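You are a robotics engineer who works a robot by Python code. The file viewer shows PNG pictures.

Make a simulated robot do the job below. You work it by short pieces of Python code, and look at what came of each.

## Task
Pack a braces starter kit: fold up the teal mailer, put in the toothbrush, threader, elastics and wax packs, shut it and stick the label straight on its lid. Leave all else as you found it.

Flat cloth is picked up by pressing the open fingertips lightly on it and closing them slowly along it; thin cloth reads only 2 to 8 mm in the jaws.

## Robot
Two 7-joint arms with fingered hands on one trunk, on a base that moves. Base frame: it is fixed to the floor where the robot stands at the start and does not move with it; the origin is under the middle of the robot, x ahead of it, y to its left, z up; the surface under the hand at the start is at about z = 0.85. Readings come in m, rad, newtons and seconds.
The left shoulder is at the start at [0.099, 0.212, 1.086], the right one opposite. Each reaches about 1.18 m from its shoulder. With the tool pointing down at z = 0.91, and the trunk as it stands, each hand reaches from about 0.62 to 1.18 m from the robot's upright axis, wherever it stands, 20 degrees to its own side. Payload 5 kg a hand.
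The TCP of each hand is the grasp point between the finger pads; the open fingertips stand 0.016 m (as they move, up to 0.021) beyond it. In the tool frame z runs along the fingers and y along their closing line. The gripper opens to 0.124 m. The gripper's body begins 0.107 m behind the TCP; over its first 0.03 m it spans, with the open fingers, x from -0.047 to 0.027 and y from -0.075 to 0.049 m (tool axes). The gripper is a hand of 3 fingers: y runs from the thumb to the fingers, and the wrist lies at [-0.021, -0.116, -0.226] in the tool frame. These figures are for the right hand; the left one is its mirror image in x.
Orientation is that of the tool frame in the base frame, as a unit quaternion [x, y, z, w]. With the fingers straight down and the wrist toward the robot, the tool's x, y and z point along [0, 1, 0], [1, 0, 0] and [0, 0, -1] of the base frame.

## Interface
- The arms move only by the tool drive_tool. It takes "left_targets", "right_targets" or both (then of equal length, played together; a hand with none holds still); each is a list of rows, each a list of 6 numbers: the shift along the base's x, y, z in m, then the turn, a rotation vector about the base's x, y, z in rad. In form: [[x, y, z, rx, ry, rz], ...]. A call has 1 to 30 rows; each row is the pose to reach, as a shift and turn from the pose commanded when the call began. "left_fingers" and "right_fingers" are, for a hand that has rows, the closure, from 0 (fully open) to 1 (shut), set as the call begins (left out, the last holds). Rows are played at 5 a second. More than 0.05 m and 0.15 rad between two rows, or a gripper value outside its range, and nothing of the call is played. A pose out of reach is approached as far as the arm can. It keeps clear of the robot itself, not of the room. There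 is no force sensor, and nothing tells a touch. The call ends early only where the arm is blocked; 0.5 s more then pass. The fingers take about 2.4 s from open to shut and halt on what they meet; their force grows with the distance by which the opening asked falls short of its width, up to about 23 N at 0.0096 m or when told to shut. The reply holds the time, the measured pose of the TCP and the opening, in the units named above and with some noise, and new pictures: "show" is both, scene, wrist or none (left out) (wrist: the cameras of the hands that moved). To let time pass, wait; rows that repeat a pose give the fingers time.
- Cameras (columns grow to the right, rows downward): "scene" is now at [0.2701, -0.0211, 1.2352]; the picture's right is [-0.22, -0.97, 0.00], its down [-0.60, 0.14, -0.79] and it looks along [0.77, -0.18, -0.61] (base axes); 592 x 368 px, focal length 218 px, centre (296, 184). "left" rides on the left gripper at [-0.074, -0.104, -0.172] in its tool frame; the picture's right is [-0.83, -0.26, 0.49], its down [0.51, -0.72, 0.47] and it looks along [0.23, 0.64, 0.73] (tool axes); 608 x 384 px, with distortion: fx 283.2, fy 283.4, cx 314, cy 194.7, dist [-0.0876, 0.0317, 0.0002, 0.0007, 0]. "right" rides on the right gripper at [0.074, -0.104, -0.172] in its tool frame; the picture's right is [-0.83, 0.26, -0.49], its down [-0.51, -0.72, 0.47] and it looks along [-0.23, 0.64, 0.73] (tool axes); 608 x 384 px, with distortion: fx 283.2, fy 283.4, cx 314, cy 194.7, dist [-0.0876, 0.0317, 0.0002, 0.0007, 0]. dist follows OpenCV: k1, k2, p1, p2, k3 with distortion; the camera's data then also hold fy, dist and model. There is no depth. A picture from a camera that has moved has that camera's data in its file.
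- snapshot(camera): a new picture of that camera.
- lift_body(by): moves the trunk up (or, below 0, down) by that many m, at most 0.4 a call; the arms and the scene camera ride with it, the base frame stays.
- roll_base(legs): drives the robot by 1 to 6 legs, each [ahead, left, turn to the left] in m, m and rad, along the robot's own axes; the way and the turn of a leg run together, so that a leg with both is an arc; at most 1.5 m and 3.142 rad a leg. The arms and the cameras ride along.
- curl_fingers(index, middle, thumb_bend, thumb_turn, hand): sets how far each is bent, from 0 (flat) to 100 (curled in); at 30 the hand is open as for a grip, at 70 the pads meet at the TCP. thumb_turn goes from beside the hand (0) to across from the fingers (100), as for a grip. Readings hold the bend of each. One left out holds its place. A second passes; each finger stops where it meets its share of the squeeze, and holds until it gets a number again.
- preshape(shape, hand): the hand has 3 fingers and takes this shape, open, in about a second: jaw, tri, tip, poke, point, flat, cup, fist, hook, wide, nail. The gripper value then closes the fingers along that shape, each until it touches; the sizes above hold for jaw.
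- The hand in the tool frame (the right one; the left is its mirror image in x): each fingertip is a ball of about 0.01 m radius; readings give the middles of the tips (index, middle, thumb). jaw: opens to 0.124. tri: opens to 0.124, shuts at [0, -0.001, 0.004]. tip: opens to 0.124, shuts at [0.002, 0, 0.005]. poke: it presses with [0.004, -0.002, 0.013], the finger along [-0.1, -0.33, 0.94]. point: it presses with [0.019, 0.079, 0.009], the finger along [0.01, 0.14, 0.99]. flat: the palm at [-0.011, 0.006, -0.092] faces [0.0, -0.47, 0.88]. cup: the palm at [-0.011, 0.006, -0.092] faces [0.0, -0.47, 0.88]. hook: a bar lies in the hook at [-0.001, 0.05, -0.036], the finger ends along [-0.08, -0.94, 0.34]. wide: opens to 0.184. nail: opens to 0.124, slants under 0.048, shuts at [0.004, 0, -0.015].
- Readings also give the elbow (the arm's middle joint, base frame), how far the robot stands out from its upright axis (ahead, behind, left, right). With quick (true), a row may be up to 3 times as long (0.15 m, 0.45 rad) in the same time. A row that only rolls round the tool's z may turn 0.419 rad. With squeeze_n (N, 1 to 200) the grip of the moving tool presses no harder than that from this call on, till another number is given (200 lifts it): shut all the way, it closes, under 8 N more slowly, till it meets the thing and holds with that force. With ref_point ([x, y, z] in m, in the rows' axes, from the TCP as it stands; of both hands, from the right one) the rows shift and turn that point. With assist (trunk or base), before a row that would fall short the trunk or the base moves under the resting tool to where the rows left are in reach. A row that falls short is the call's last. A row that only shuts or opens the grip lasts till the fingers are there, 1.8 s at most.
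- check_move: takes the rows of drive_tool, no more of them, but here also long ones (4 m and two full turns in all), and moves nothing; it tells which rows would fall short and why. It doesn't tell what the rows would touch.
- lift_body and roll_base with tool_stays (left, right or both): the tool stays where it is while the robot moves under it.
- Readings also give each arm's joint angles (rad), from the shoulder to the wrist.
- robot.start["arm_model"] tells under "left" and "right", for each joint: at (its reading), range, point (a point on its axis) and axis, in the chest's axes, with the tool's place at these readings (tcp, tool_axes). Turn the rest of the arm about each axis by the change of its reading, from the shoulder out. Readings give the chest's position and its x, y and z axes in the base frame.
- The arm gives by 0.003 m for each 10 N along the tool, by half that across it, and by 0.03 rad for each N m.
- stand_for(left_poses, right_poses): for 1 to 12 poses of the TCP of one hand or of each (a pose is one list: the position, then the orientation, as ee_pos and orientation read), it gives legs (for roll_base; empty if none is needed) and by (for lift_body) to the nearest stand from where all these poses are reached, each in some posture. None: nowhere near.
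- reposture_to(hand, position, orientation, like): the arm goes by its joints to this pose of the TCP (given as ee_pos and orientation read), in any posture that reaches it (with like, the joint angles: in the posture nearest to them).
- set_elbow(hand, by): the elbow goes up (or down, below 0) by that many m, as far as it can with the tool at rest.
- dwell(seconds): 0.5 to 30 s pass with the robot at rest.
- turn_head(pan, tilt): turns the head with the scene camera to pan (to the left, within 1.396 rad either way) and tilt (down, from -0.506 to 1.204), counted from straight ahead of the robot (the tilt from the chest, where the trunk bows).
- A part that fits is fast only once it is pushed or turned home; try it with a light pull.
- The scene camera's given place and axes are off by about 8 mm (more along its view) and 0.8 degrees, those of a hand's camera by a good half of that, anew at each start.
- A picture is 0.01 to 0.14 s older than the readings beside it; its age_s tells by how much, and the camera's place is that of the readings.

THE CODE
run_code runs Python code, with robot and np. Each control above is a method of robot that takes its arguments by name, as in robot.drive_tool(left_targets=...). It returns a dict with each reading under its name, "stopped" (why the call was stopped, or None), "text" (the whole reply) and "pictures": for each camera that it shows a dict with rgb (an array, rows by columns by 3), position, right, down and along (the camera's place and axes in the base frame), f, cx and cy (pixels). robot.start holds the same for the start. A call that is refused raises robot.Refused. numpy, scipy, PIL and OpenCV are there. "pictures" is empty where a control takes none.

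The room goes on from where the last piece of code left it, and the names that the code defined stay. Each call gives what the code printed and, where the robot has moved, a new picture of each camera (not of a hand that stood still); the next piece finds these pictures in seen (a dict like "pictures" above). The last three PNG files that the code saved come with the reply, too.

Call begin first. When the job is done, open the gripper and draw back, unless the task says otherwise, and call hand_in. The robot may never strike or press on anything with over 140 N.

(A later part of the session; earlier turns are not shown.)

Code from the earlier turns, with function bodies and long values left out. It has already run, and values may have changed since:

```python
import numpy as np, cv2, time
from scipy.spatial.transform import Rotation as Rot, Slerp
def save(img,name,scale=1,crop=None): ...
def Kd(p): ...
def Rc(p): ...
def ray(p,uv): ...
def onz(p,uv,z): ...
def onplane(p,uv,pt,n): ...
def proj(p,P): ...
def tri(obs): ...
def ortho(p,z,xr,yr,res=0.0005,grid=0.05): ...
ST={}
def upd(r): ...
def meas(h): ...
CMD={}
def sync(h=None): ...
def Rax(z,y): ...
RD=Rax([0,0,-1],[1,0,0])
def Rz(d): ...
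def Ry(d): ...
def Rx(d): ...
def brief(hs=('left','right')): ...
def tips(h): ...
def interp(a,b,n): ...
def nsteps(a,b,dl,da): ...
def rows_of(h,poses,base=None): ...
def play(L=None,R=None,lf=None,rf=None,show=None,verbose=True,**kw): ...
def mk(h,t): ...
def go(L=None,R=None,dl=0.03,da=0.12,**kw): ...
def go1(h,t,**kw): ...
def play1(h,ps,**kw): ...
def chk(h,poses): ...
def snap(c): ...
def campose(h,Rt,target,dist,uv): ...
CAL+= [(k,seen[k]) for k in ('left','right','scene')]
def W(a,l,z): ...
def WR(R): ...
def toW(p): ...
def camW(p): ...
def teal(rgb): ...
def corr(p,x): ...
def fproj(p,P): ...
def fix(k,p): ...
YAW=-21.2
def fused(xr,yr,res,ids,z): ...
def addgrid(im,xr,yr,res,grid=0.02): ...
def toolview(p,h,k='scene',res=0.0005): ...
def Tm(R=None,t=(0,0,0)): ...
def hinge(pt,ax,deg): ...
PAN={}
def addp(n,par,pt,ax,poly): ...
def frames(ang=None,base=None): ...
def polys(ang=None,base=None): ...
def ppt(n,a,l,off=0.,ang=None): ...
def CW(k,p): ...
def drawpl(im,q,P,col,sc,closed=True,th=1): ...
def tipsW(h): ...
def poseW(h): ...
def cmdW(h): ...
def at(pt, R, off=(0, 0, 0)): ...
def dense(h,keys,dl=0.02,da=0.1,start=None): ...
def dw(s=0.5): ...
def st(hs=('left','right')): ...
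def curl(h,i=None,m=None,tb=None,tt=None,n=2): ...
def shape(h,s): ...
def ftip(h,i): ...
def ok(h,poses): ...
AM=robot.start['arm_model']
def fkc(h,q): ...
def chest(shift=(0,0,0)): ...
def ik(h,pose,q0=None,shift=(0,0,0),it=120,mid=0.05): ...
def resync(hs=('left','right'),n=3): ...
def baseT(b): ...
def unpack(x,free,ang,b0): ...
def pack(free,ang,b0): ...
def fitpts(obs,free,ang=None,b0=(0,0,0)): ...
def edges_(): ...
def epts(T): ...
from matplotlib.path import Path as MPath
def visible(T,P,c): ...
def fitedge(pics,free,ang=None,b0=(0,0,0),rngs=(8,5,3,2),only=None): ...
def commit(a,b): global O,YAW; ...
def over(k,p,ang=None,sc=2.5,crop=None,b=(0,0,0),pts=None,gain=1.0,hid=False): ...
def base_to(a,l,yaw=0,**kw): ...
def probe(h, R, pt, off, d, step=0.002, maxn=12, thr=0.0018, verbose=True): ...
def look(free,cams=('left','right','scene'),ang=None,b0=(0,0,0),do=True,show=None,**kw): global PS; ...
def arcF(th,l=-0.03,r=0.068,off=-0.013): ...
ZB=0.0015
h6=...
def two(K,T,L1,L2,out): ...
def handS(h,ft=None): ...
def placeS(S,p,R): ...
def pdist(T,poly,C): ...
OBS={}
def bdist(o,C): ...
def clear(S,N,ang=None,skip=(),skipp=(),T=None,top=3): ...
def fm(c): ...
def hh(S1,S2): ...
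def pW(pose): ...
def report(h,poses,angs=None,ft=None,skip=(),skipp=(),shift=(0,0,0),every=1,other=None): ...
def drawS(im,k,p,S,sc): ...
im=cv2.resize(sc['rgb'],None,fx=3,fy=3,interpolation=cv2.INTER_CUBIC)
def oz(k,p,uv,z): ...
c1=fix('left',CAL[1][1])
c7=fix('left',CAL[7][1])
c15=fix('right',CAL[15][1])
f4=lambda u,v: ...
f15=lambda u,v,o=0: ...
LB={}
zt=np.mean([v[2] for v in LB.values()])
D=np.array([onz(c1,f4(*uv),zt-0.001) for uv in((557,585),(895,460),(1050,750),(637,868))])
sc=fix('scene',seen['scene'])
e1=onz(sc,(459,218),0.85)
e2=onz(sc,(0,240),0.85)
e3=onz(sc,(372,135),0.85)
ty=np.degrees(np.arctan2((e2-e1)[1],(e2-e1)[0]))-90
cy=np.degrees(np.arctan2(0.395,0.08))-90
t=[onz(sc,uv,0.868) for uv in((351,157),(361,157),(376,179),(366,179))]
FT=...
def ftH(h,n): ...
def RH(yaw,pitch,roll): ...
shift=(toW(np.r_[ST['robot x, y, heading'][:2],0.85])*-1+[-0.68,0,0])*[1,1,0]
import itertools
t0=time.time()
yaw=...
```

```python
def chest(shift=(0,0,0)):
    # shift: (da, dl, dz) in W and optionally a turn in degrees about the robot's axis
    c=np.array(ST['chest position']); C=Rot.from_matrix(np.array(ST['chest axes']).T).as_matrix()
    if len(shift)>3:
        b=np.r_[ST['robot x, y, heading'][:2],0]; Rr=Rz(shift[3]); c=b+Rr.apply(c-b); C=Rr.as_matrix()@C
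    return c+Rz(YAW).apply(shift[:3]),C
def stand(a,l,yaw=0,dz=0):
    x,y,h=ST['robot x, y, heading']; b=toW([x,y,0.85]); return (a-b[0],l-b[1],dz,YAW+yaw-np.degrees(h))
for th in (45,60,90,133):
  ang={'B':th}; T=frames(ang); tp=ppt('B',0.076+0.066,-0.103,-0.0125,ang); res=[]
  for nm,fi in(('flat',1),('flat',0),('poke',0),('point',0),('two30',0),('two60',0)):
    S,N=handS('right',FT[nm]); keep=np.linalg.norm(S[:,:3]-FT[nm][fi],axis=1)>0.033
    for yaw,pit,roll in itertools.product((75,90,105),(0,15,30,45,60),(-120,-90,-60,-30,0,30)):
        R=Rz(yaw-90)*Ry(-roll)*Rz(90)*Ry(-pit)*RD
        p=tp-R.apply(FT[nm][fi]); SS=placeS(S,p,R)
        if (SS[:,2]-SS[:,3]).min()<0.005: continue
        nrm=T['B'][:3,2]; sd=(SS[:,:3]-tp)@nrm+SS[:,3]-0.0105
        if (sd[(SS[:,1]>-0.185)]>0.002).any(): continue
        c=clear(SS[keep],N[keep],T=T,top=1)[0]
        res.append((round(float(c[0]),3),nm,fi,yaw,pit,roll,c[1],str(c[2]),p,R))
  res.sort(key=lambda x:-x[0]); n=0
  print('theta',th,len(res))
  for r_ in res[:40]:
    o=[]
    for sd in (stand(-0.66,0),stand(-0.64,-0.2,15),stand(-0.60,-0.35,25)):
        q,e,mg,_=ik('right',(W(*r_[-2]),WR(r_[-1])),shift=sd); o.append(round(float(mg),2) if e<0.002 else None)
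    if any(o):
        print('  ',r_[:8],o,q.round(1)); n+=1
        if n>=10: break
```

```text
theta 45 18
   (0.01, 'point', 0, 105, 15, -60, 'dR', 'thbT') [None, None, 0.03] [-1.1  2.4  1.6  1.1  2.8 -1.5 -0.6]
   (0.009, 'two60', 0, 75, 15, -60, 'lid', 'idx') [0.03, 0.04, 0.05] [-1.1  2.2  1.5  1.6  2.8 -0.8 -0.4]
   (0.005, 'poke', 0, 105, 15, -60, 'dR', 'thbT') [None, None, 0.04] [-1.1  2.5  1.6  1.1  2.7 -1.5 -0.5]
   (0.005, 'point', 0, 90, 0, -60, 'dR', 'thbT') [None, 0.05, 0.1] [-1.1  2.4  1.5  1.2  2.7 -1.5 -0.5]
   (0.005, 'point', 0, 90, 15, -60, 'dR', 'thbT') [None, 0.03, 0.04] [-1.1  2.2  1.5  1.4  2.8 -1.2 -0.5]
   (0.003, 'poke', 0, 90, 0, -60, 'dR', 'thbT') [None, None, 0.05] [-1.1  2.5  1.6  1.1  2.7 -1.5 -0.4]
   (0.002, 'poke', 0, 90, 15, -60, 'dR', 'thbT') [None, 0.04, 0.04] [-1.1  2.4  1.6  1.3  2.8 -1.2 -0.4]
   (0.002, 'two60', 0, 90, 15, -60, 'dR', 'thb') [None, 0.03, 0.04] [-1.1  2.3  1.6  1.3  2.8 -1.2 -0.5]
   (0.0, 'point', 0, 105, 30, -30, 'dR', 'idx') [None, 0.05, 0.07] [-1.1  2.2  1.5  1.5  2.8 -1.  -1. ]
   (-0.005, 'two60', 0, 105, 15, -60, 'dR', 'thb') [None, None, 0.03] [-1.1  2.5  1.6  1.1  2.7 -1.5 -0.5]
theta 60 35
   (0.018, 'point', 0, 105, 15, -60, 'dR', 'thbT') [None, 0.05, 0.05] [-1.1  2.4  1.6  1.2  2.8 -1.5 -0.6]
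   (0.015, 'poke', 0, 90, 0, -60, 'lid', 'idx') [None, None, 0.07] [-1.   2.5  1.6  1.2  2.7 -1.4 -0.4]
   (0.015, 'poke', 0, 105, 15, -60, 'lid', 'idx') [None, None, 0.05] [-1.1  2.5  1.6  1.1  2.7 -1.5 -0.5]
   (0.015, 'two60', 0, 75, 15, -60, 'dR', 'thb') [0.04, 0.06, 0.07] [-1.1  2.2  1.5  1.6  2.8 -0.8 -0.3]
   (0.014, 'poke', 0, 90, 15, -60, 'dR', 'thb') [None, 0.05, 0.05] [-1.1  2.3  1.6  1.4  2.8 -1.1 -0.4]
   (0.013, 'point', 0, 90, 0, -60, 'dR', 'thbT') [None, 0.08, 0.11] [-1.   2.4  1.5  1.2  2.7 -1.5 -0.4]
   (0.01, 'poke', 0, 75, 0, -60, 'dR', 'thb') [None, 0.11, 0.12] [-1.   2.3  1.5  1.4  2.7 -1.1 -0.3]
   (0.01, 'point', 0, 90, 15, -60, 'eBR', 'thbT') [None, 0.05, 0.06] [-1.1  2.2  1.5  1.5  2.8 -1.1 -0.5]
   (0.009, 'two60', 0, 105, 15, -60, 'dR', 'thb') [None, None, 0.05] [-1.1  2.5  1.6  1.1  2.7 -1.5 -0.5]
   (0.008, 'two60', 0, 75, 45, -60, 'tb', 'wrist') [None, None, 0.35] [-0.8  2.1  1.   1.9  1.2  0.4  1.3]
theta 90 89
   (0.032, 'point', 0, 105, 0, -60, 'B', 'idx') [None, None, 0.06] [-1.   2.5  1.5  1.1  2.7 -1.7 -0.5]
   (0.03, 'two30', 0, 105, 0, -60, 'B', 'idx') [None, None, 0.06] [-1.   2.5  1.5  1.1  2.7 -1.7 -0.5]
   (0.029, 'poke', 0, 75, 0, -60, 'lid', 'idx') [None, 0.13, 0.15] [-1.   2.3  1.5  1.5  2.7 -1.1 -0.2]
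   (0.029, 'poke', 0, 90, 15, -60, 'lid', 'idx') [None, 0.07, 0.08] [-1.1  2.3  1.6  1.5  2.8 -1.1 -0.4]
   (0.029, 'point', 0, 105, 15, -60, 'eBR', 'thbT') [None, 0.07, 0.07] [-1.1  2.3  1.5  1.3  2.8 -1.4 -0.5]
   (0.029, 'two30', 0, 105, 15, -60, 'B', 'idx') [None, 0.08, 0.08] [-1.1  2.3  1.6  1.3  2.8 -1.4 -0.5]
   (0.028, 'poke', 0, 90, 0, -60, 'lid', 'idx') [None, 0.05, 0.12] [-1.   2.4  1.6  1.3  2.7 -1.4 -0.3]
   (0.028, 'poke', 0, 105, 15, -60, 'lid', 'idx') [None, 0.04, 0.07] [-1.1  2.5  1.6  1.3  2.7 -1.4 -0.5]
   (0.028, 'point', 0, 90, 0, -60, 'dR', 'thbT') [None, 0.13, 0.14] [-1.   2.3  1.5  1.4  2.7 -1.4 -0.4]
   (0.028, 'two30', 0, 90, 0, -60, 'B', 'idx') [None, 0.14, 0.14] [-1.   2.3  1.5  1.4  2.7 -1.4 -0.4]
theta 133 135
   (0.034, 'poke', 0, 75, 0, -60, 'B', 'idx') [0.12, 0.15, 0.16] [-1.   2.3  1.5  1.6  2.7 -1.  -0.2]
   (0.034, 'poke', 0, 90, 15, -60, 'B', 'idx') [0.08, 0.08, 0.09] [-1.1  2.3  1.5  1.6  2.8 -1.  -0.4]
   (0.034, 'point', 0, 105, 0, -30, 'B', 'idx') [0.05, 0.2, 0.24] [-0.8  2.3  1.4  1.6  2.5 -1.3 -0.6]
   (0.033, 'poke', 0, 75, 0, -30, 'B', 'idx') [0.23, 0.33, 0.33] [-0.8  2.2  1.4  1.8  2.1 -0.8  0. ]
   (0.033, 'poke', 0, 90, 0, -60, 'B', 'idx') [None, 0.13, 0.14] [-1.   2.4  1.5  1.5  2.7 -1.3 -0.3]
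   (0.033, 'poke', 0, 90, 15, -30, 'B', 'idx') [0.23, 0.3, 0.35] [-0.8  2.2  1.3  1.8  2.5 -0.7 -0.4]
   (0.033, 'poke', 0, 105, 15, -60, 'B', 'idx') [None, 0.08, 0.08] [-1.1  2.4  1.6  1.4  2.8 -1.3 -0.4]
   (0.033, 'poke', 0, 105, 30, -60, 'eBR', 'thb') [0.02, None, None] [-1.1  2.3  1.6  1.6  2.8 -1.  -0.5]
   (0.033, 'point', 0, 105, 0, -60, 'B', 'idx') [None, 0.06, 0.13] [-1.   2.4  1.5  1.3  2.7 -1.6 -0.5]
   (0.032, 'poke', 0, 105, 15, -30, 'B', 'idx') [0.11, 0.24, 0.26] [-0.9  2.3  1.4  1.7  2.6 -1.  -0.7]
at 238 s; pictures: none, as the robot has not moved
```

```python
for h in('left','right'): print(h,ST[h+'_joint angles'])
def ikall(h,pose,shift=(0,0,0),n=14,seed=0):
    rng=np.random.default_rng(seed); rg=np.array(AM[h]['range']); out=[]
    for i in range(n):
        q0=rg[:,0]+(rg[:,1]-rg[:,0])*rng.uniform(0.15,0.85,7)
        q,e,mg,pts=ik(h,pose,q0,shift,it=80)
        if e<0.002: out.append((round(float(mg),2),q.round(2),pts[3].round(2)))
    out.sort(key=lambda x:-x[0]); return out
for th,nm,yaw,pit,roll in((60,'two60',75,15,-60),(60,'point',90,0,-60),(133,'poke',80,10,-30),(20,'flat',90,25,15),(75,'flat',90,35,60)):
    tp=ppt('B',0.076+(0.066 if nm!='flat' else 0.12),-0.10,-0.0125,{'B':th}); R=Rz(yaw-90)*Ry(-roll)*Rz(90)*Ry(-pit)*RD
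    print(th,nm)
    for o in ikall('right',at(tp,R,FT[nm][0]),stand(-0.66,-0.1,5))[:6]: print('   ',*o)
```

```text
left [1.986, 0.831, -0.935, 1.693, 1.262, -1.436, 0.305]
right [-0.485, 2.238, 1.333, 1.799, 1.515, -1.084, 0.616]
60 two60
    0.36 [ 1.54  0.45 -0.49  1.23  1.98 -1.65 -0.08] [-0.16 -0.46 -0.01]
    0.35 [ 2.4   0.63 -2.22  1.23  0.15  1.24  2.35] [-0.12 -0.52  0.29]
    0.33 [ 1.53  0.43 -0.45  1.23  1.94 -1.67 -0.07] [-0.16 -0.46 -0.02]
    0.23 [ 1.49  0.34 -0.28  1.23  1.8  -1.78 -0.03] [-0.17 -0.42 -0.04]
    0.11 [-0.87  2.46  1.18  1.23 -0.06  1.23  2.49] [-0.13 -0.54  0.25]
    0.11 [-0.87  2.46  1.17  1.23 -0.05  1.23  2.48] [-0.13 -0.54  0.25]
60 point
    0.13 [ 2.29  0.36 -2.22  0.73 -0.04  1.88  2.28] [-0.08 -0.4   0.25]
    0.06 [ 2.07  0.43 -1.53  0.73  2.58 -1.95 -0.63] [-0.09 -0.43  0.18]
133 poke
    0.43 [ 1.56  0.57 -0.58  1.64  1.8  -1.58 -0.2 ] [-0.18 -0.51  0.01]
    0.35 [ 2.62  0.74 -2.21  1.64 -0.24  0.9   2.27] [-0.17 -0.57  0.37]
    0.35 [ 1.51  0.5  -0.48  1.64  1.73 -1.66 -0.19] [-0.18 -0.49 -0.01]
    0.26 [-0.82  2.31  1.39  1.64  2.52 -1.01 -0.59] [-0.17 -0.6   0.27]
    0.23 [-0.7   2.33  1.21  1.64 -0.49  0.96  2.46] [-0.17 -0.59  0.31]
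    0.23 [-0.71  2.33  1.23  1.64 -0.5   0.96  2.47] [-0.17 -0.59  0.3 ]
20 flat
    0.64 [ 1.46  0.54 -0.43  1.32  1.69 -1.36 -1.31] [-0.2  -0.51 -0.02]
    0.51 [ 2.33  0.79 -2.06  1.33 -0.12  0.8   1.22] [-0.16 -0.59  0.26]
    0.44 [ 1.4   0.37 -0.15  1.33 -1.69  1.56  1.83] [-0.19 -0.44 -0.06]
    0.35 [ 2.41  0.75 -2.22  1.32  0.05  0.79  1.11] [-0.15 -0.58  0.29]
    0.25 [ 1.4   0.18  0.11  1.32  1.2  -1.76 -1.36] [-0.19 -0.36 -0.08]
    0.23 [-0.84  2.34  1.14  1.32 -0.18  0.8   1.25] [-0.16 -0.59  0.25]
75 flat
    0.82 [ 1.28  0.52 -0.19  1.66  1.72 -1.19 -1.87] [-0.24 -0.51 -0.08]
    0.64 [ 1.27  0.35 -0.01  1.66 -1.58  1.37  1.29] [-0.24 -0.44 -0.11]
    0.57 [ 2.39  0.99 -1.99  1.66  0.22  0.57  0.24] [-0.23 -0.66  0.27]
    0.4 [-0.7   2.16  1.08  1.66  0.3   0.58  0.18] [-0.22 -0.66  0.29]
    0.37 [-0.61  2.19  0.94  1.66  0.45  0.61  0.07] [-0.22 -0.65  0.31]
    0.35 [ 1.3   0.08  0.26  1.66  1.31 -1.66 -1.89] [-0.22 -0.32 -0.12]
at 238 s; pictures: none, as the robot has not moved
```

```python
go(R=at((-0.08,-0.33,0.28),Rz(25)*RD),L=at((-0.05,0.28,0.22),Rz(-25)*RD))
p,R=CMD['right']
try:
    r=upd(robot.reposture_to(hand='right',position=p.tolist(),orientation=R.as_quat().tolist(),like=[2.05,0.85,-1.0,1.75,1.3,-1.45,0.3])); print(r['stopped'])
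except robot.Refused as e: print('refused',e)
resync(); st()
print(ST['chest position'],ST['chest axes'])
r=upd(robot.lift_body(by=0.12)); print(r['stopped']); resync(); st(); print(ST['chest position'],ST['chest axes'],ST['trunk travel left (down, up)'])
```

```text
None
left W [-0.0479  0.281   0.2209] err mm [0. 0. 0.] rot [ 0. -0.  0.] gap 0.1171 bend [31.0, 30.0, 34.0, 97.0] 
   tips [[0.0128, 0.2438, 0.2166], [0.0241, 0.2644, 0.216], [-0.1149, 0.3099, 0.2199]] 
   q [2.025, 0.972, -0.857, 1.82, 1.377, -1.536, 0.33] elb [-0.42  0.6   0.21]
right W [-0.0809 -0.3308  0.279 ] err mm [-0.  -0.1  0. ] rot [ 0.  0. -0.] gap 0.0463 bend [54.0, 54.0, 54.0, 100.0] 
   tips [[-0.0533, -0.309, 0.2727], [-0.0436, -0.3315, 0.2746], [-0.1133, -0.3462, 0.2749]] 
   q [2.499, 1.145, -1.356, 1.78, 1.651, -1.382, 0.241] elb [-0.5  -0.62  0.31]
[-0.0146, 0.079, 1.0961] [[0.7792, -0.2083, -0.5912], [0.2583, 0.9661, 0.0], [0.5711, -0.1527, 0.8066]]
None
left W [-0.0493  0.2786  0.3396] err mm [0.  0.  0.1] rot [ 0. -0.  0.] gap 0.1171 bend [31.0, 30.0, 34.0, 97.0] 
   tips [[0.0114, 0.2414, 0.3353], [0.0226, 0.262, 0.3347], [-0.1164, 0.3075, 0.3386]] 
   q [1.752, 0.803, -0.567, 1.765, 1.218, -1.723, 0.253] elb [-0.4   0.55  0.26]
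right W [-0.0789 -0.3311  0.4014] err mm [-0.1 -0.   0.2] rot [0. 0. 0.] gap 0.0463 bend [54.0, 54.0, 54.0, 100.0] 
   tips [[-0.0514, -0.3093, 0.3949], [-0.0417, -0.3318, 0.3969], [-0.1114, -0.3465, 0.3975]] 
   q [1.92, 0.953, -0.682, 1.719, 1.405, -1.693, 0.202] elb [-0.44 -0.58  0.32]
[-0.0342, 0.0838, 1.2092] [[0.8358, -0.2234, -0.5016], [0.2583, 0.9661, 0.0], [0.4845, -0.1295, 0.8651]] [-0.393, 0.171]
at 258 s; pictures: scene, right, left
```

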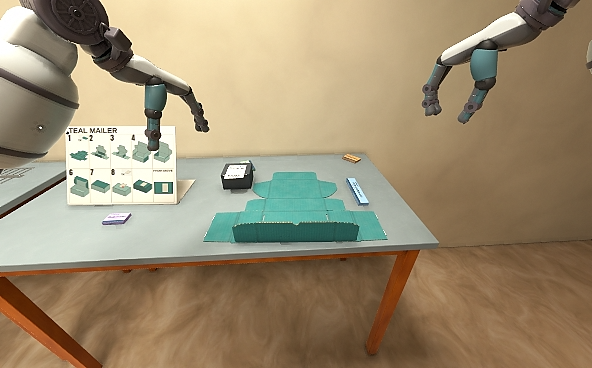

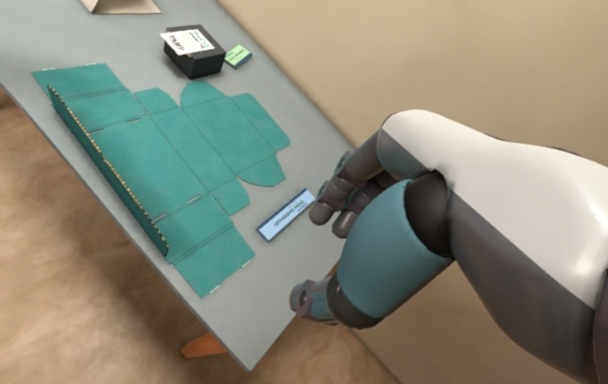

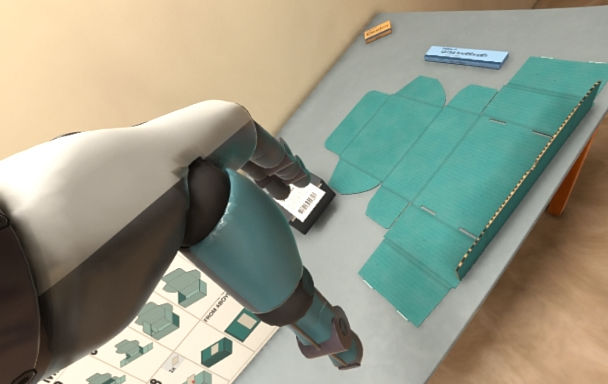

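```python
from scipy.optimize import minimize
def Rp(yaw,pit,roll): return Rz(yaw-90)*Ry(-roll)*Rz(90)*Ry(-pit)*RD
def optpose(th,nm,fi,s,l,x0,lim=-0.19,verbose=True):
    ang={'B':th}; T=frames(ang); tp=ppt('B',0.076+s,l,-0.0125,ang); S,N=handS('right',FT[nm]); nrm=T['B'][:3,2]
    keep=np.linalg.norm(S[:,:3]-FT[nm][fi],axis=1)>0.033
    def cl(x):
        R=Rp(*x); SS=placeS(S,tp-R.apply(FT[nm][fi]),R)[keep]; C=SS[:,:3]; r=SS[:,3]; o={}
        sd=(C-tp)@nrm-0.0125
        for pn in('B','lid','dR','eBR'):
            d=pdist(T[pn],PAN[pn][3],C); o[pn]=np.where((sd>0)&(C[:,1]>-0.17),-d-0.003,d)-r
        o['table']=C[:,2]-r-0.003; o['tb']=bdist(OBS['tb'],C)-r
        return o
    def f(x):
        d=np.concatenate(list(cl(x).values())); return np.log(np.exp(-d/0.003).sum())*0.003+1e-6*np.sum((x-x0)**2)*2
    o=minimize(f,x0,method='Nelder-Mead',options=dict(xatol=0.5,fatol=1e-5,initial_simplex=np.vstack([x0,x0+np.eye(3)*10])))
    c=cl(o.x)
    if verbose: print(th,nm,fi,s,l,o.x.round(0),{k:(round(v.min()*1000),str(N[keep][v.argmin()])) for k,v in c.items()})
    return o.x
for th in(20,25,30,40,60,80):
    for s in(0.12,0.16):
        optpose(th,'flat',1,s,-0.09,np.array([90.,25,th]))
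for th in(45,50,60,80,100,133):
    optpose(th,'two60',0,0.066,-0.103,np.array([80.,15,-55])); optpose(th,'point',0,0.066,-0.103,np.array([95.,10,-50]))
```

```text
20 flat 1 0.12 -0.09 [143.  28.  11.] {'B': (19, 'idxT'), 'lid': (4, 'mid'), 'dR': (1, 'idxT'), 'eBR': (21, 'idxT'), 'table': (4, 'thbT'), 'tb': (8, 'thb')}
20 flat 1 0.16 -0.09 [137.  30.  17.] {'B': (54, 'idxT'), 'lid': (6, 'mid'), 'dR': (4, 'idxT'), 'eBR': (57, 'idxT'), 'table': (6, 'cam'), 'tb': (13, 'thb')}
25 flat 1 0.12 -0.09 [144.  28.  18.] {'B': (20, 'idxT'), 'lid': (7, 'mid'), 'dR': (4, 'idxT'), 'eBR': (22, 'idxT'), 'table': (7, 'thbT'), 'tb': (13, 'thb')}
25 flat 1 0.16 -0.09 [140.  30.  25.] {'B': (55, 'idxT'), 'lid': (9, 'mid'), 'dR': (7, 'mid'), 'eBR': (58, 'idxT'), 'table': (9, 'cam'), 'tb': (21, 'thb')}
30 flat 1 0.12 -0.09 [145.  27.  25.] {'B': (20, 'idxT'), 'lid': (10, 'mid'), 'dR': (7, 'idxT'), 'eBR': (23, 'idxT'), 'table': (10, 'thbT'), 'tb': (18, 'thb')}
30 flat 1 0.16 -0.09 [143.  30.  32.] {'B': (56, 'idxT'), 'lid': (11, 'mid'), 'dR': (10, 'mid'), 'eBR': (59, 'idxT'), 'table': (12, 'cam'), 'tb': (30, 'thb')}
40 flat 1 0.12 -0.09 [151.  25.  39.] {'B': (23, 'idxT'), 'lid': (15, 'idxT'), 'dR': (13, 'idxT'), 'eBR': (26, 'idxT'), 'table': (17, 'thbT'), 'tb': (38, 'thb')}
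40 flat 1 0.16 -0.09 [150.  28.  48.] {'B': (57, 'idxT'), 'lid': (17, 'mid'), 'dR': (17, 'mid'), 'eBR': (60, 'idxT'), 'table': (19, 'cam'), 'tb': (53, 'thb')}
60 flat 1 0.12 -0.09 [162.  18.  65.] {'B': (24, 'idxT'), 'lid': (19, 'idxT'), 'dR': (19, 'idxT'), 'eBR': (26, 'idxT'), 'table': (23, 'cam'), 'tb': (67, 'cam')}
60 flat 1 0.16 -0.09 [129.  65.  97.] {'B': (59, 'idxT'), 'lid': (29, 'idxT'), 'dR': (31, 'mid'), 'eBR': (66, 'idxT'), 'table': (37, 'cam'), 'tb': (116, 'palm')}
80 flat 1 0.12 -0.09 [140.  23.  82.] {'B': (12, 'idxT'), 'lid': (11, 'idxT'), 'dR': (11, 'idxT'), 'eBR': (17, 'idxT'), 'table': (11, 'cam'), 'tb': (25, 'cam')}
80 flat 1 0.16 -0.09 [125.  62. 118.] {'B': (57, 'idxT'), 'lid': (27, 'idxT'), 'dR': (31, 'mid'), 'eBR': (65, 'idxT'), 'table': (104, 'thbT'), 'tb': (137, 'cam')}
45 two60 0 0.066 -0.103 [ 73.  13. -67.] {'B': (17, 'idx'), 'lid': (13, 'idx'), 'dR': (13, 'idx'), 'eBR': (21, 'idx'), 'table': (12, 'mid'), 'tb': (16, 'wrist')}
45 point 0 0.066 -0.103 [106.  -9. -64.] {'B': (17, 'idx'), 'lid': (14, 'idx'), 'dR': (14, 'thbT'), 'eBR': (26, 'idx'), 'table': (14, 'mid'), 'tb': (69, 'thb')}
50 two60 0 0.066 -0.103 [ 71.  13. -67.] {'B': (19, 'idx'), 'lid': (16, 'idx'), 'dR': (16, 'idx'), 'eBR': (22, 'idx'), 'table': (17, 'mid'), 'tb': (19, 'wrist')}
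50 point 0 0.066 -0.103 [105.  -9. -65.] {'B': (19, 'idx'), 'lid': (17, 'idx'), 'dR': (18, 'thbT'), 'eBR': (27, 'idx'), 'table': (18, 'mid'), 'tb': (70, 'wrist')}
60 two60 0 0.066 -0.103 [ 69.  16. -68.] {'B': (22, 'idx'), 'lid': (21, 'idx'), 'dR': (21, 'idx'), 'eBR': (25, 'idx'), 'table': (25, 'mid'), 'tb': (23, 'wrist')}
60 point 0 0.066 -0.103 [103.  -8. -66.] {'B': (24, 'idx'), 'lid': (23, 'idx'), 'dR': (24, 'idx'), 'eBR': (30, 'idx'), 'table': (25, 'mid'), 'tb': (63, 'wrist')}
80 two60 0 0.066 -0.103 [ 85.  30. -64.] {'B': (27, 'idx'), 'lid': (27, 'idx'), 'dR': (27, 'idx'), 'eBR': (29, 'idx'), 'table': (40, 'mid'), 'tb': (29, 'wrist')}
80 point 0 0.066 -0.103 [103.  -6. -68.] {'B': (31, 'idx'), 'lid': (31, 'idx'), 'dR': (32, 'idx'), 'eBR': (35, 'idx'), 'table': (35, 'mid'), 'tb': (55, 'wrist')}
100 two60 0 0.066 -0.103 [ 97.  16. -66.] {'B': (29, 'mid'), 'lid': (33, 'idx'), 'dR': (34, 'thbT'), 'eBR': (37, 'mid'), 'table': (42, 'mid'), 'tb': (45, 'wrist')}
100 point 0 0.066 -0.103 [104.  -4. -65.] {'B': (34, 'idx'), 'lid': (35, 'idx'), 'dR': (37, 'idx'), 'eBR': (37, 'idx'), 'table': (41, 'mid'), 'tb': (61, 'wrist')}
133 two60 0 0.066 -0.103 [ 99.  24. -35.] {'B': (30, 'mid'), 'lid': (35, 'idx'), 'dR': (36, 'idx'), 'eBR': (37, 'mid'), 'table': (51, 'mid'), 'tb': (85, 'wrist')}
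133 point 0 0.066 -0.103 [105.  -5. -46.] {'B': (34, 'idx'), 'lid': (39, 'idx'), 'dR': (40, 'idx'), 'eBR': (38, 'idx'), 'table': (48, 'mid'), 'tb': (85, 'midT')}
at 258 s; pictures: none, as the robot has not moved
```

```python
FT['wide']=np.array([[0.0076,0.1005,-0.0186],[-0.0147,0.1016,-0.0177],[-0.0006,-0.1029,-0.0191]])
FT['jaw']=np.array([[0.0093,0.0713,0.004],[-0.0163,0.0718,0.0054],[0.0001,-0.0718,0.0022]])
def holdR(yaw,lean): return Rz(yaw)*Rx(lean)*RD     # lean about the finger line
def holdpose(h,ft,a,l,yaw,lean,press=0.0):
    R=holdR(yaw,lean); t=R.apply(ft); 
    # pitch so that thumb and lowest finger are level
    i=int(np.argmin(t[:2,2])); d=t[i]-t[2]; ax=np.cross(d,[0,0,1.]); ax/=np.linalg.norm(ax)
    R=Rot.from_rotvec(-ax*np.arcsin(d[2]/np.linalg.norm(d)))*R; t=R.apply(ft); m=(t[i]+t[2])/2
    return np.array([a,l,0.0138-press])-m,R
for nm in('wide','jaw'):
  ft=ftH('left',nm); S,N=handS('left',ft)
  for th in(110,120,133):
    T=frames({'B':th}); best=[]
    for a_,l_,yaw,lean in itertools.product((-0.02,0.0,0.015,0.03),(-0.04,0,0.04),(-100,-90,-80,-70),(-20,-28,-36,-44)):
        p,R=holdpose('left',ft,a_,l_,yaw,lean); SS=placeS(S,p,R); m=SS[:,2]>0.03
        c=clear(SS[m],N[m],T=T,skipp=('base','SL','SR','IL','IR','spL','spR','table','wall','card','tb','label','disp'),top=2); best.append((c[0][0],(a_,l_,yaw,lean),fm(c)))
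    best.sort(key=lambda x:-x[0]); print(nm,th,[b[1:] for b in best[:4]])
p,R=holdpose('left',ftH('left','wide'),0,0,-90,-25); print(R.apply([0,0,1]),p+R.apply(ftH('left','wide')))
```

```text
wide 110 [((0.03, -0.04, -100, -36), 'eBR/mid:-12 B/thb:-12'), ((0.03, 0, -100, -36), 'B/mid:-12 lid/idx:-11'), ((0.03, 0.04, -100, -36), 'B/mid:-12 eBL/thb:-12'), ((0.03, -0.04, -90, -44), 'eBR/mid:-12 B/idx:-12')]
wide 120 [((0.03, -0.04, -90, -44), 'B/thb:-9 eBR/idx:-8'), ((0.03, 0, -90, -44), 'B/thb:-9 lid/idx:6'), ((0.03, 0.04, -90, -44), 'eBL/thb:-9 B/idx:-8'), ((0.03, -0.04, -100, -36), 'B/idx:-10 eBR/mid:-9')]
wide 133 [((0.03, -0.04, -100, -36), 'B/thb:-9 eBR/mid:-9'), ((0.03, 0, -100, -36), 'B/thb:-9 lid/idx:-4'), ((0.03, 0.04, -100, -36), 'eBL/thb:-9 B/mid:-9'), ((0.015, -0.04, -100, -44), 'eBR/idx:-9 B/thb:-8')]
jaw 110 [((0.03, -0.04, -100, -36), 'B/thb:-12 lid/idx:-11'), ((0.03, 0, -100, -36), 'B/thb:-12 lid/idx:-11'), ((0.03, 0.04, -100, -36), 'B/thb:-12 lid/idx:-11'), ((0.03, -0.04, -90, -44), 'B/mid:-12 eBR/mid:-4')]
jaw 120 [((0.03, -0.04, -90, -44), 'B/thb:-9 eBR/mid:-3'), ((0.03, 0, -90, -44), 'B/thb:-9 lid/idx:4'), ((0.03, 0.04, -90, -44), 'B/thb:-9 eBL/thb:1'), ((0.03, -0.04, -100, -44), 'B/idx:-10 eBR/mid:-7')]
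jaw 133 [((0.03, -0.04, -80, -36), 'B/thb:-9 eBR/idx:2'), ((0.03, 0, -80, -36), 'B/thb:-9 lid/thb:8'), ((0.03, 0.04, -80, -36), 'B/thb:-9 eBL/thb:-0'), ((0.03, -0.04, -90, -36), 'B/thb:-10 eBR/mid:-3')]
[-0.4207 -0.0319 -0.9066] [[-0.0138 -0.1009  0.024 ]
 [ 0.0061 -0.1023  0.0138]
 [-0.0061  0.1023  0.0138]]
at 258 s; pictures: none, as the robot has not moved
```

```python
SD=stand(-0.72,-0.05,0)
for nm in('wide','jaw'):
  ft=ftH('left',nm); S,N=handS('left',ft)
  for th in(110,120,133):
    T=frames({'B':th}); best=[]
    for a_,l_,yaw,lean in itertools.product((-0.02,0.0,0.015,0.03),(-0.04,0,0.04),(-100,-90,-80,-70),(20,28,36,44)):
        p,R=holdpose('left',ft,a_,l_,yaw,lean); SS=placeS(S,p,R); m=SS[:,2]>0.03
        c=clear(SS[m],N[m],T=T,skipp=('base','SL','SR','IL','IR','spL','spR','table','wall','card','tb','label','disp'),top=3); best.append((c[0][0],(a_,l_,yaw,lean),fm(c),p,R))
    best.sort(key=lambda x:-x[0]); print(nm,th)
    for b_ in best[:4]:
        q,e,mg,pts=ik('left',(W(*b_[3]),WR(b_[4])),shift=SD); print('   ',b_[1:3],round(e,3),round(mg,2),q.round(1),pts[3].round(2))
```

```text
wide 110
    ((0.0, 0.04, -80, 20), 'dL/wrist:14 lid/wrist:16 tuck/wrist:19') 0.0 0.6 [ 1.3  0.7 -0.8  1.9  1.1 -1.2 -0.6] [-0.36  0.45  0.09]
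    ((0.0, 0, -90, 28), 'F/palm:13 lid/wrist:22 tuck/wrist:22') 0.0 0.59 [ 1.3  0.7 -0.8  1.9  1.1 -1.1 -0.8] [-0.35  0.44  0.08]
    ((0.0, 0, -80, 28), 'F/thb:13 B/mid:22 lid/mid:27') 0.0 0.54 [ 1.3  0.7 -0.9  2.   0.9 -1.1 -0.6] [-0.36  0.44  0.08]
    ((0.0, -0.04, -90, 28), 'F/palm:13 tuck/wrist:21 lid/wrist:22') 0.0 0.6 [ 1.3  0.6 -0.9  1.9  1.1 -1.1 -0.8] [-0.34  0.41  0.08]
wide 120
    ((0.03, -0.04, -90, 44), 'F/palm:2 eBR/mid:5 tuck/wrist:10') 0.0 0.57 [ 1.3  0.7 -0.9  1.9  0.8 -0.9 -0.8] [-0.35  0.43  0.08]
    ((0.03, 0, -90, 44), 'F/palm:2 B/mid:5 lid/wrist:11') 0.0 0.56 [ 1.3  0.7 -0.9  2.   0.9 -0.8 -0.8] [-0.37  0.46  0.08]
    ((0.03, 0.04, -90, 44), 'F/palm:2 B/mid:5 dL/wrist:11') 0.0 0.55 [ 1.2  0.8 -0.8  2.   1.  -0.8 -0.9] [-0.39  0.48  0.09]
    ((0.015, -0.04, -80, 36), 'eBR/mid:1 dR/mid:6 F/palm:7') 0.0 0.54 [ 1.3  0.6 -0.9  2.   0.7 -1.  -0.5] [-0.34  0.42  0.08]
wide 133
    ((0.0, 0, -80, 44), 'F/thb:-13 tuck/wrist:-9 lid/wrist:-2') 0.0 0.44 [ 1.2  0.7 -0.9  2.1  0.6 -0.9 -0.5] [-0.38  0.46  0.08]
    ((0.015, -0.04, -70, 44), 'lid/palm:-13 dR/mid:-10 tuck/wrist:-10') 0.0 0.47 [ 1.3  0.6 -1.   2.   0.4 -1.1 -0.2] [-0.34  0.41  0.08]
    ((0.015, 0, -70, 44), 'lid/palm:-13 tuck/wrist:-10 F/palm:-8') 0.0 0.45 [ 1.3  0.7 -1.   2.1  0.4 -1.  -0.3] [-0.36  0.44  0.08]
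    ((0.015, 0.04, -70, 44), 'lid/palm:-13 tuck/wrist:-9 F/palm:-9') 0.0 0.44 [ 1.2  0.8 -0.9  2.1  0.5 -1.  -0.3] [-0.39  0.47  0.08]
jaw 110
    ((0.0, -0.04, -90, 28), 'F/palm:17 tuck/wrist:23 lid/wrist:27') 0.0 0.57 [ 1.3  0.6 -0.9  1.9  1.1 -1.1 -0.7] [-0.34  0.42  0.08]
    ((0.0, 0, -90, 28), 'F/palm:17 tuck/wrist:26 lid/wrist:27') 0.0 0.56 [ 1.3  0.7 -0.8  2.   1.1 -1.1 -0.8] [-0.36  0.45  0.09]
    ((0.0, 0.04, -90, 28), 'F/palm:17 dL/wrist:30 lid/wrist:31') 0.0 0.55 [ 1.3  0.7 -0.8  2.   1.2 -1.1 -0.9] [-0.38  0.47  0.09]
    ((0.0, 0.04, -80, 20), 'lid/wrist:17 dL/wrist:17 tuck/wrist:19') 0.0 0.57 [ 1.3  0.7 -0.8  1.9  1.1 -1.2 -0.6] [-0.36  0.46  0.09]
jaw 120
    ((0.015, 0.04, -90, 36), 'dL/wrist:4 lid/wrist:5 tuck/wrist:10') 0.0 0.52 [ 1.2  0.8 -0.8  2.   1.1 -1.  -0.9] [-0.39  0.48  0.09]
    ((0.0, 0.04, -80, 28), 'lid/wrist:3 tuck/wrist:4 dL/wrist:4') 0.0 0.5 [ 1.3  0.8 -0.8  2.   1.  -1.1 -0.6] [-0.38  0.47  0.09]
    ((0.0, -0.04, -90, 36), 'F/palm:3 tuck/wrist:9 lid/wrist:15') 0.0 0.5 [ 1.3  0.7 -0.9  2.   0.9 -1.  -0.7] [-0.35  0.43  0.08]
    ((0.0, 0, -90, 36), 'F/palm:3 tuck/wrist:12 lid/wrist:15') 0.0 0.49 [ 1.3  0.7 -0.8  2.   1.  -1.  -0.8] [-0.37  0.46  0.09]
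jaw 133
    ((0.0, 0.04, -90, 44), 'F/palm:-11 lid/wrist:-9 dL/wrist:-8') 0.0 0.43 [ 1.2  0.8 -0.8  2.1  1.  -0.8 -0.8] [-0.42  0.5   0.09]
    ((0.0, -0.04, -80, 44), 'F/thb:-12 tuck/wrist:-8 lid/wrist:-0') 0.0 0.41 [ 1.3  0.7 -1.   2.1  0.6 -1.  -0.4] [-0.36  0.44  0.07]
    ((0.0, 0, -80, 44), 'F/thb:-12 tuck/wrist:-8 lid/wrist:-0') 0.0 0.39 [ 1.2  0.7 -0.9  2.1  0.6 -1.  -0.5] [-0.38  0.46  0.08]
    ((0.0, 0.04, -80, 44), 'F/thb:-12 tuck/wrist:-2 lid/wrist:-0') 0.0 0.38 [ 1.2  0.8 -0.9  2.1  0.7 -0.9 -0.5] [-0.41  0.49  0.09]
at 258 s; pictures: none, as the robot has not moved
```

```python
curl('right',i=60,m=60,tb=5,tt=35,n=3); print(ST['right_bend'],ST['right_fingertips'])
go(L=at((-0.16,0.22,0.25),Rz(-15)*RD),R=at((-0.12,-0.33,0.28),Rz(45)*RD))
base_to(-0.74,-0.06,0)
a,b=look(['a','l','yaw','F'])
def tiltT(t,ang=None):
    return frames(ang,Tm(None,(0,0,ZB))@hinge((-0.076,0),(0,-1,0),t))
def report(h,poses,Ts=None,ft=None,skip=(),skipp=(),shift=(0,0,0),every=1,other=None):
    S,N=handS(h,ft); q=None
    for i,ps in enumerate(poses):
        q,e,mg,pts=ik(h,ps,q,shift)
        if i%every and i<len(poses)-1: continue
        SS=placeS(S,*pW(ps)); fa=np.array([np.r_[pts[5]+(pts[3]-pts[5])*t,0.06] for t in(0.25,0.4,0.55,0.7,0.85,1)])
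        SS=np.vstack([SS,fa]); NN=np.r_[N,['arm']*6]
        T=Ts[i] if isinstance(Ts,list) else Ts
        print(i,'ik %.3f mg %.2f'%(e,mg),q.round(1),fm(clear(SS,NN,None,skip,skipp,T=T)),'' if other is None else 'hh %.0f'%(1000*hh(SS,other)))
it=ftip('right',0)
def RB(th): return Rp(np.interp(th,[40,60,90,133],[73,72,82,88]),np.interp(th,[40,60,90,133],[14,15,18,18]),np.interp(th,[40,60,90,133],[-66,-66,-62,-48]))
def poseB(th,l=-0.100,r=0.066,off=-0.0125): return at(ppt('B',0.076+r,l,off,{'B':th}),RB(th),it)
tp=ppt('B',0.142,-0.1,-0.0125,{'B':42})
appr=[at((0.08,-0.28,0.20),RB(42),it),at((tp[0],-0.225,0.10),RB(42),it),at((tp[0],-0.21,0.062),RB(42),it),at((tp[0],-0.16,0.042),RB(42),it),poseB(42)]
report('right',appr,tiltT(24,{'B':-5,'F':75}))
report('right',[poseB(42)]*3,[tiltT(t,{'B':b_}) for t,b_ in((12,-5),(6,18),(0,42))],skip=('idxT',))
ths=list(range(42,134,13)); report('right',[poseB(t) for t in ths],[frames({'B':t}) for t in ths],skip=('idxT',))
print(ok('right',appr+[poseB(t) for t in ths]))
```

```text
[60.0, 60.0, 11.0, 70.0] [[0.0076, 0.0249, 0.0042], [-0.0162, 0.0252, 0.005], [0.0512, -0.0916, -0.0137]]
base [-0.7402 -0.0573  0.    ] -0.44476804287167404
edgefit {'a': -0.6, 'l': 0.5, 'yaw': -0.0, 'F': 88.1} n 1718 med 0.26
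O [ 0.6917 -0.1137  0.85  ] YAW -14.65 {'F': 88.1}
0 ik 0.000 mg 0.14 [ 1.9  0.5 -1.2  0.6  2.6 -1.9 -0.4] IR/midT:108 eBR/midT:124 spR/midT:127 
1 ik 0.034 mg 0.04 [ 1.9  0.2 -1.3  0.1  2.5 -2.  -0.7] eBR/idxT:27 dR/mid:32 tb/midT:48 
2 ik 0.039 mg 0.07 [ 1.8  0.2 -1.3  0.1  2.5 -1.9 -0.7] eBR/idxT:19 tb/midT:20 table/midT:29 
3 ik 0.036 mg 0.07 [ 1.8  0.2 -1.3  0.1  2.5 -1.9 -0.7] table/midT:9 dR/idx:20 tb/palm:25 
4 ik 0.032 mg 0.07 [ 1.8  0.1 -1.3  0.1  2.5 -1.8 -0.7] table/midT:4 dR/palm:12 tb/wrist:15 
0 ik 0.028 mg 0.23 [ 1.7  0.2 -0.8  0.4  2.1 -1.8 -0.6] dR/palm:-16 B/idx:-11 lid/idx:-9 
1 ik 0.028 mg 0.24 [ 1.7  0.2 -0.9  0.4  2.1 -1.8 -0.6] dR/palm:-18 lid/idx:-8 B/idx:-6 
2 ik 0.028 mg 0.25 [ 1.7  0.2 -0.9  0.4  2.2 -1.8 -0.6] B/idx:4 table/midT:4 lid/idx:5 
0 ik 0.028 mg 0.23 [ 1.7  0.2 -0.8  0.4  2.1 -1.8 -0.6] B/idx:4 table/midT:4 lid/idx:5 
1 ik 0.013 mg 0.26 [ 1.7  0.2 -0.9  0.4  2.2 -1.8 -0.6] B/idx:6 lid/idx:7 dR/idx:10 
2 ik 0.004 mg 0.10 [ 1.8  0.1 -1.1  0.1  2.4 -1.8 -0.7] B/idx:8 lid/idx:10 dR/idx:13 
3 ik 0.000 mg 0.21 [ 1.8  0.2 -1.3  0.3  2.5 -1.8 -0.7] B/idx:10 dR/thb:12 lid/idx:12 
4 ik 0.000 mg 0.26 [ 1.8  0.3 -1.3  0.5  2.5 -1.7 -0.7] B/midT:10 dR/thb:13 lid/idx:14 
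5 ik 0.000 mg 0.34 [ 1.8  0.3 -1.3  0.6  2.5 -1.7 -0.7] B/midT:7 eBR/midT:14 lid/idx:15 
6 ik 0.000 mg 0.37 [ 1.8  0.4 -1.3  0.8  2.5 -1.6 -0.7] B/midT:3 eBR/midT:12 lid/idx:16 
7 ik 0.000 mg 0.40 [ 1.8  0.4 -1.3  0.9  2.5 -1.6 -0.8] B/midT:-1 eBR/midT:10 lid/idx:17 
right hand would fall short: row 2, 3, 4, 5, 6, 7, 8 (row 2: joint 6 at its end (1 is at the shoulder); short by 0.073 m and 0.0 rad; another posture of the arm reaches the last pose; with assist the robot looks for a place from which the rows are in reach)
right fingertips at the last pose, as now bent (base frame): [[0.704, -0.22, 0.909], [0.72, -0.224, 0.891], [0.623, -0.318, 0.999]]
at 272 s; pictures: scene, right, left
```

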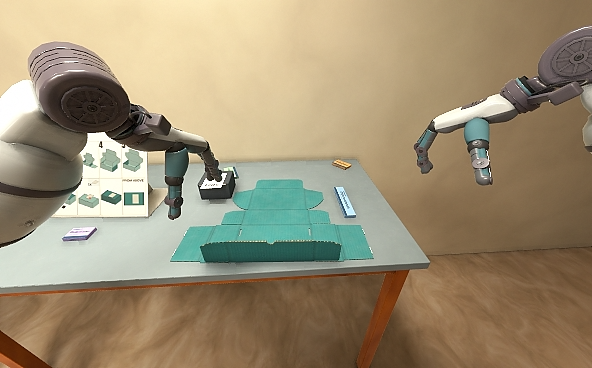

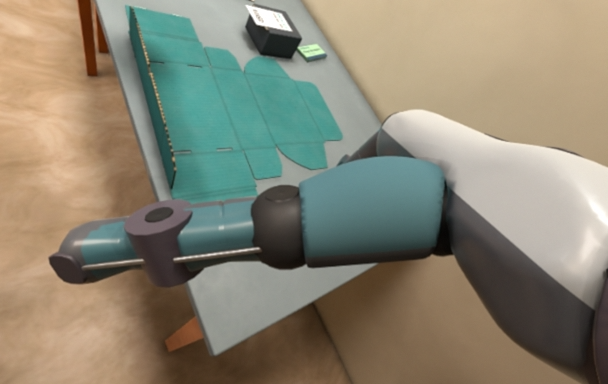

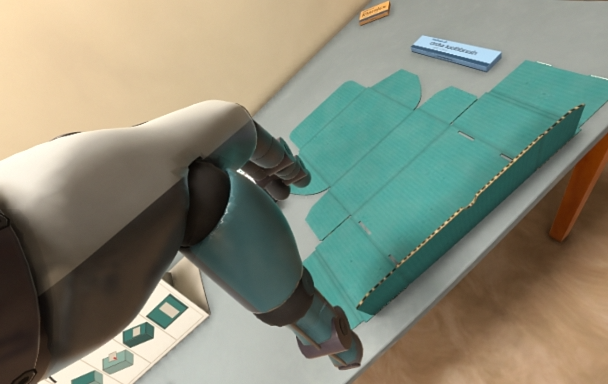

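```python
for tt in (0,10):
    curl('right',tb=5,tt=tt,n=1); dw(); print(ST['right_bend'],ST['right_fingertips'])
it=ftip('right',0)
tp=ppt('B',0.142,-0.1,-0.0125,{'B':46})
appr=[at((0.08,-0.28,0.20),RB(46),it),at((tp[0],-0.225,0.10),RB(46),it),at((tp[0],-0.21,0.064),RB(46),it),at((tp[0],-0.16,0.046),RB(46),it),poseB(46)]
def pinchF(w,pit,l=0.04,r=0.062,dr=0): return at(ppt('F',-0.076-r+dr,l,0,{'F':w}),Rz(-5)*Ry(-pit)*RD,(0,0,0.004))
for SD in (stand(-0.68,-0.14,15),stand(-0.66,-0.2,20)):
    print(SD)
    report('right',appr,tiltT(26,{'B':-5,'F':75}),shift=SD)
    report('right',[poseB(t) for t in (60,90,133)],[frames({'B':t}) for t in (60,90,133)],skip=('idxT',),shift=SD)
    report('left',[pinchF(88,0),pinchF(48,15),pinchF(48,25)],[frames({'F':t}) for t in (88,48,48)],ft=[[-0.008,0.01,0.005],[0.016,0.01,0.005],[0,-0.011,0.004]],skip=('idxT','midT','thbT'),shift=SD)
    p,R=holdpose('left',ftH('left','wide'),0,-0.03,-88,28); report('left',[(W(*p),WR(R))],frames({'B':113}),ft=ftH('left','wide'),skipp=('base','SR','table'),shift=SD)
```

```text
[60.0, 60.0, 3.0, 28.0] [[0.0076, 0.0249, 0.0042], [-0.0162, 0.0252, 0.005], [0.1178, -0.0751, -0.066]]
[60.0, 60.0, 16.0, 12.0] [[0.0076, 0.0249, 0.0042], [-0.0162, 0.0252, 0.005], [0.1286, -0.0609, -0.0867]]
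(np.float64(0.0595942874853268), np.float64(-0.08194011644026689), 0, np.float64(15.419824443701183))
0 ik 0.000 mg 0.38 [ 1.3  0.9 -0.5  1.3  2.4 -1.6 -0.1] IR/midT:104 eBR/midT:119 spR/midT:123 
1 ik 0.000 mg 0.36 [ 1.4  0.8 -0.6  1.1  2.3 -1.6 -0.3] eBR/idxT:25 dR/mid:36 tb/midT:48 
2 ik 0.000 mg 0.38 [ 1.4  0.7 -0.6  1.   2.2 -1.6 -0.3] tb/midT:22 eBR/idxT:23 table/midT:31 
3 ik 0.000 mg 0.44 [ 1.4  0.7 -0.6  1.   2.2 -1.6 -0.3] table/midT:13 dR/idx:26 tb/palm:29 
4 ik 0.000 mg 0.50 [ 1.4  0.6 -0.7  1.   2.2 -1.5 -0.3] table/midT:8 dR/palm:17 tb/wrist:19 
0 ik 0.000 mg 0.54 [ 1.3  0.6 -0.6  1.1  2.2 -1.5 -0.2] B/idx:7 lid/idx:8 dR/thb:9 
1 ik 0.000 mg 0.47 [ 1.3  0.6 -0.6  1.2  2.2 -1.5 -0.3] B/idx:10 dR/thb:11 lid/idx:13 
2 ik 0.000 mg 0.51 [ 1.3  0.7 -0.6  1.4  2.1 -1.5 -0.4] B/midT:-1 eBR/midT:10 lid/idx:17 
0 ik 0.000 mg 0.28 [ 1.4  0.6 -0.9  2.2  0.7 -1.7  0.8] F/thb:0 eFL/mid:55 base/idx:59 
1 ik 0.000 mg 0.08 [ 1.2  0.7 -1.   2.4  0.4 -1.5  0.9] F/thb:-6 table/thb:49 base/mid:53 
2 ik 0.000 mg 0.04 [ 1.1  0.8 -1.   2.5  0.1 -1.3  1. ] F/thb:-3 table/thb:47 eFL/mid:55 
0 ik 0.000 mg 0.62 [ 1.4  0.6 -1.   1.9  1.2 -1.1 -0.9] tuck/wrist:12 F/palm:13 lid/wrist:14 
(np.float64(0.07959428748532682), np.float64(-0.14194011644026688), 0, np.float64(20.41982444370118))
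0 ik 0.000 mg 0.44 [ 1.2  1.1 -0.5  1.5  2.4 -1.5 -0.1] IR/midT:104 eBR/midT:119 spR/midT:123 
1 ik 0.000 mg 0.51 [ 1.3  0.9 -0.6  1.2  2.3 -1.5 -0.2] eBR/idxT:25 dR/mid:36 tb/midT:48 
2 ik 0.000 mg 0.52 [ 1.2  0.8 -0.6  1.2  2.3 -1.5 -0.3] tb/midT:22 eBR/idxT:23 table/midT:31 
3 ik 0.000 mg 0.57 [ 1.3  0.8 -0.6  1.2  2.2 -1.4 -0.3] table/midT:13 dR/idx:26 tb/palm:29 
4 ik 0.000 mg 0.63 [ 1.3  0.7 -0.6  1.2  2.2 -1.4 -0.2] table/midT:8 dR/palm:17 tb/wrist:19 
0 ik 0.000 mg 0.66 [ 1.2  0.7 -0.6  1.3  2.2 -1.3 -0.2] B/idx:7 lid/idx:8 dR/thb:9 
1 ik 0.000 mg 0.59 [ 1.3  0.7 -0.6  1.3  2.2 -1.4 -0.2] B/idx:10 dR/thb:11 lid/idx:13 
2 ik 0.000 mg 0.62 [ 1.2  0.8 -0.6  1.5  2.1 -1.4 -0.3] B/midT:-1 eBR/midT:10 lid/idx:17 
0 ik 0.000 mg 0.28 [ 1.4  0.6 -0.9  2.2  0.7 -1.6  0.7] F/thb:0 eFL/mid:55 base/idx:59 
1 ik 0.000 mg 0.09 [ 1.2  0.8 -0.9  2.4  0.4 -1.4  0.8] F/thb:-6 table/thb:49 base/mid:53 
2 ik 0.000 mg 0.04 [ 1.1  0.8 -0.9  2.5  0.2 -1.2  0.9] F/thb:-3 table/thb:47 eFL/mid:55 
0 ik 0.000 mg 0.63 [ 1.4  0.6 -1.   1.9  1.3 -1.1 -1. ] tuck/wrist:12 F/palm:13 lid/wrist:14
at 277 s; pictures: scene, right
```

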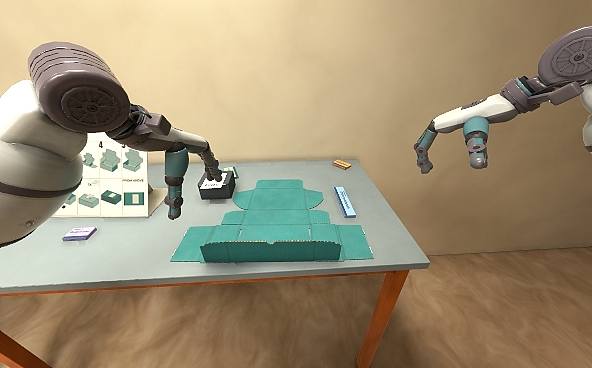

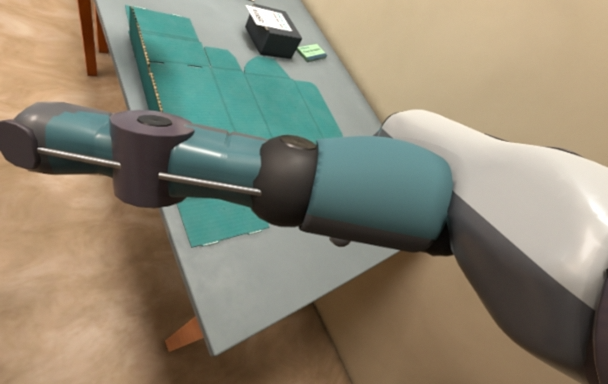

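```python
base_to(-0.715,-0.17,18)
r=upd(robot.turn_head(pan=-0.1,tilt=0.62))
a,b=look(['a','l','yaw','F'],cams=('left','scene'))
tp=ppt('B',0.142,-0.1,-0.0125,{'B':46})
appr=[at((0.08,-0.28,0.20),RB(46),it),at((tp[0],-0.225,0.10),RB(46),it),at((tp[0],-0.21,0.064),RB(46),it),at((tp[0],-0.16,0.046),RB(46),it),poseB(46)]
print(ok('right',appr+[poseB(t) for t in range(46,134,10)]))
g=pinchF(88,5); print(ok('left',[(g[0]+[0,0,0.08],g[1]),g,pinchF(68,15),pinchF(48,25)]))
```

```text
base [-0.7175 -0.1764  0.    ] 18.08671233902441
edgefit {'a': -0.1, 'l': -0.8, 'yaw': 0.0, 'F': 88.5} n 1097 med 0.21
O [ 0.6914 -0.1144  0.85  ] YAW -14.63 {'F': 88.5}
every row is in reach
every row is in reach
at 286 s; pictures: scene, right, left
```

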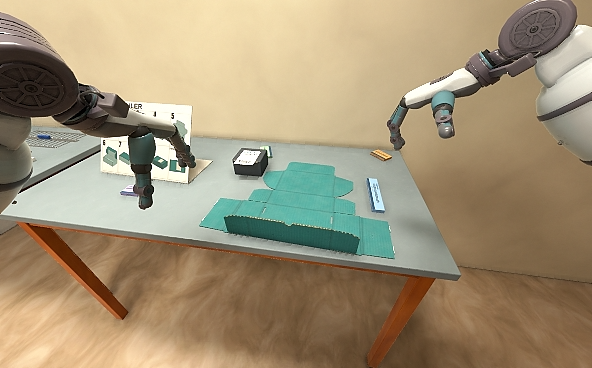

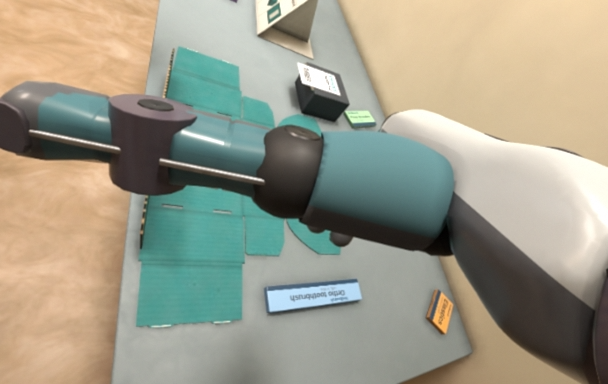

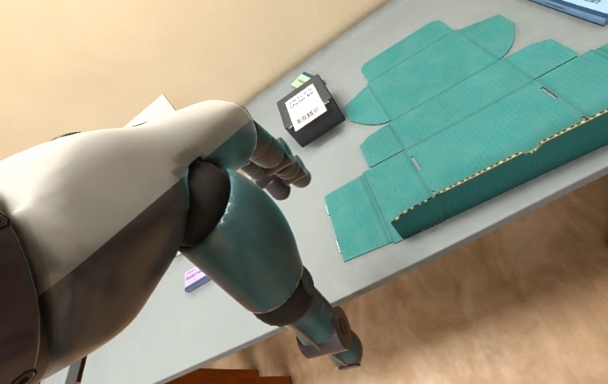

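```python
def pinchF(w,pit,l=0.035,r=0.062,dr=0): return at(ppt('F',-0.076-r+dr,l,0,{'F':w}),Ry(-pit)*RD,(0,0,0.004))
g=pinchF(88.5,3)
go(L=(g[0]+[0,0,0.08],g[1]),R=at((0.06,-0.32,0.22),RB(46),it),lf=0.6)
go(L=g,dl=0.015); play(L=[CMD['left']],lf=1.0,squeeze_n=200); dw(); st()
path=[pinchF(88.5,3,dr=0.002),pinchF(88.5,3,dr=0.004)]+[pinchF(w,3+(88.5-w)*0.5,dr=0.004) for w in np.arange(85,64,-3.)]
play(L=path); dw(); st(['left'])
```

```text
left W [-0.0781  0.0358  0.065 ] err mm [-0.3  0.8 -2.5] rot [ 0.  -0.2 -0.2] gap 0.0006 bend [71.0, 70.0, 70.0, 100.0] 
   tips [[-0.0703, 0.0268, 0.0615], [-0.0687, 0.0508, 0.061], [-0.0871, 0.0351, 0.0616]] 
   q [1.412, 0.557, -0.942, 2.147, 0.599, -1.595, 0.845] elb [-0.45  0.38  0.1 ]
right W [ 0.0521 -0.3458  0.2116] err mm [-1.5 -1.4 -0.6] rot [-0.1 -0.4  0. ] gap 0.164 bend [60.0, 60.0, 7.0, 10.0] 
   tips [[0.0584, -0.3214, 0.2194], [0.0673, -0.3236, 0.1974], [0.0409, -0.4304, 0.3597]] 
   q [1.316, 1.002, -0.468, 1.274, 2.388, -1.66, -0.11] elb [-0.25 -0.66  0.18]
left W [-0.0988  0.0337  0.0618] err mm [ 0.8 -1.3  3. ] rot [ 0.  -0.5 -0.1] gap 0.0004 bend [71.0, 70.0, 70.0, 100.0] 
   tips [[-0.0904, 0.0264, 0.0599], [-0.0889, 0.0487, 0.0597], [-0.1073, 0.0341, 0.0559]] 
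   q [1.323, 0.634, -0.972, 2.283, 0.387, -1.477, 0.911] elb [-0.5   0.39  0.08]
at 298 s; pictures: scene, right, left
```

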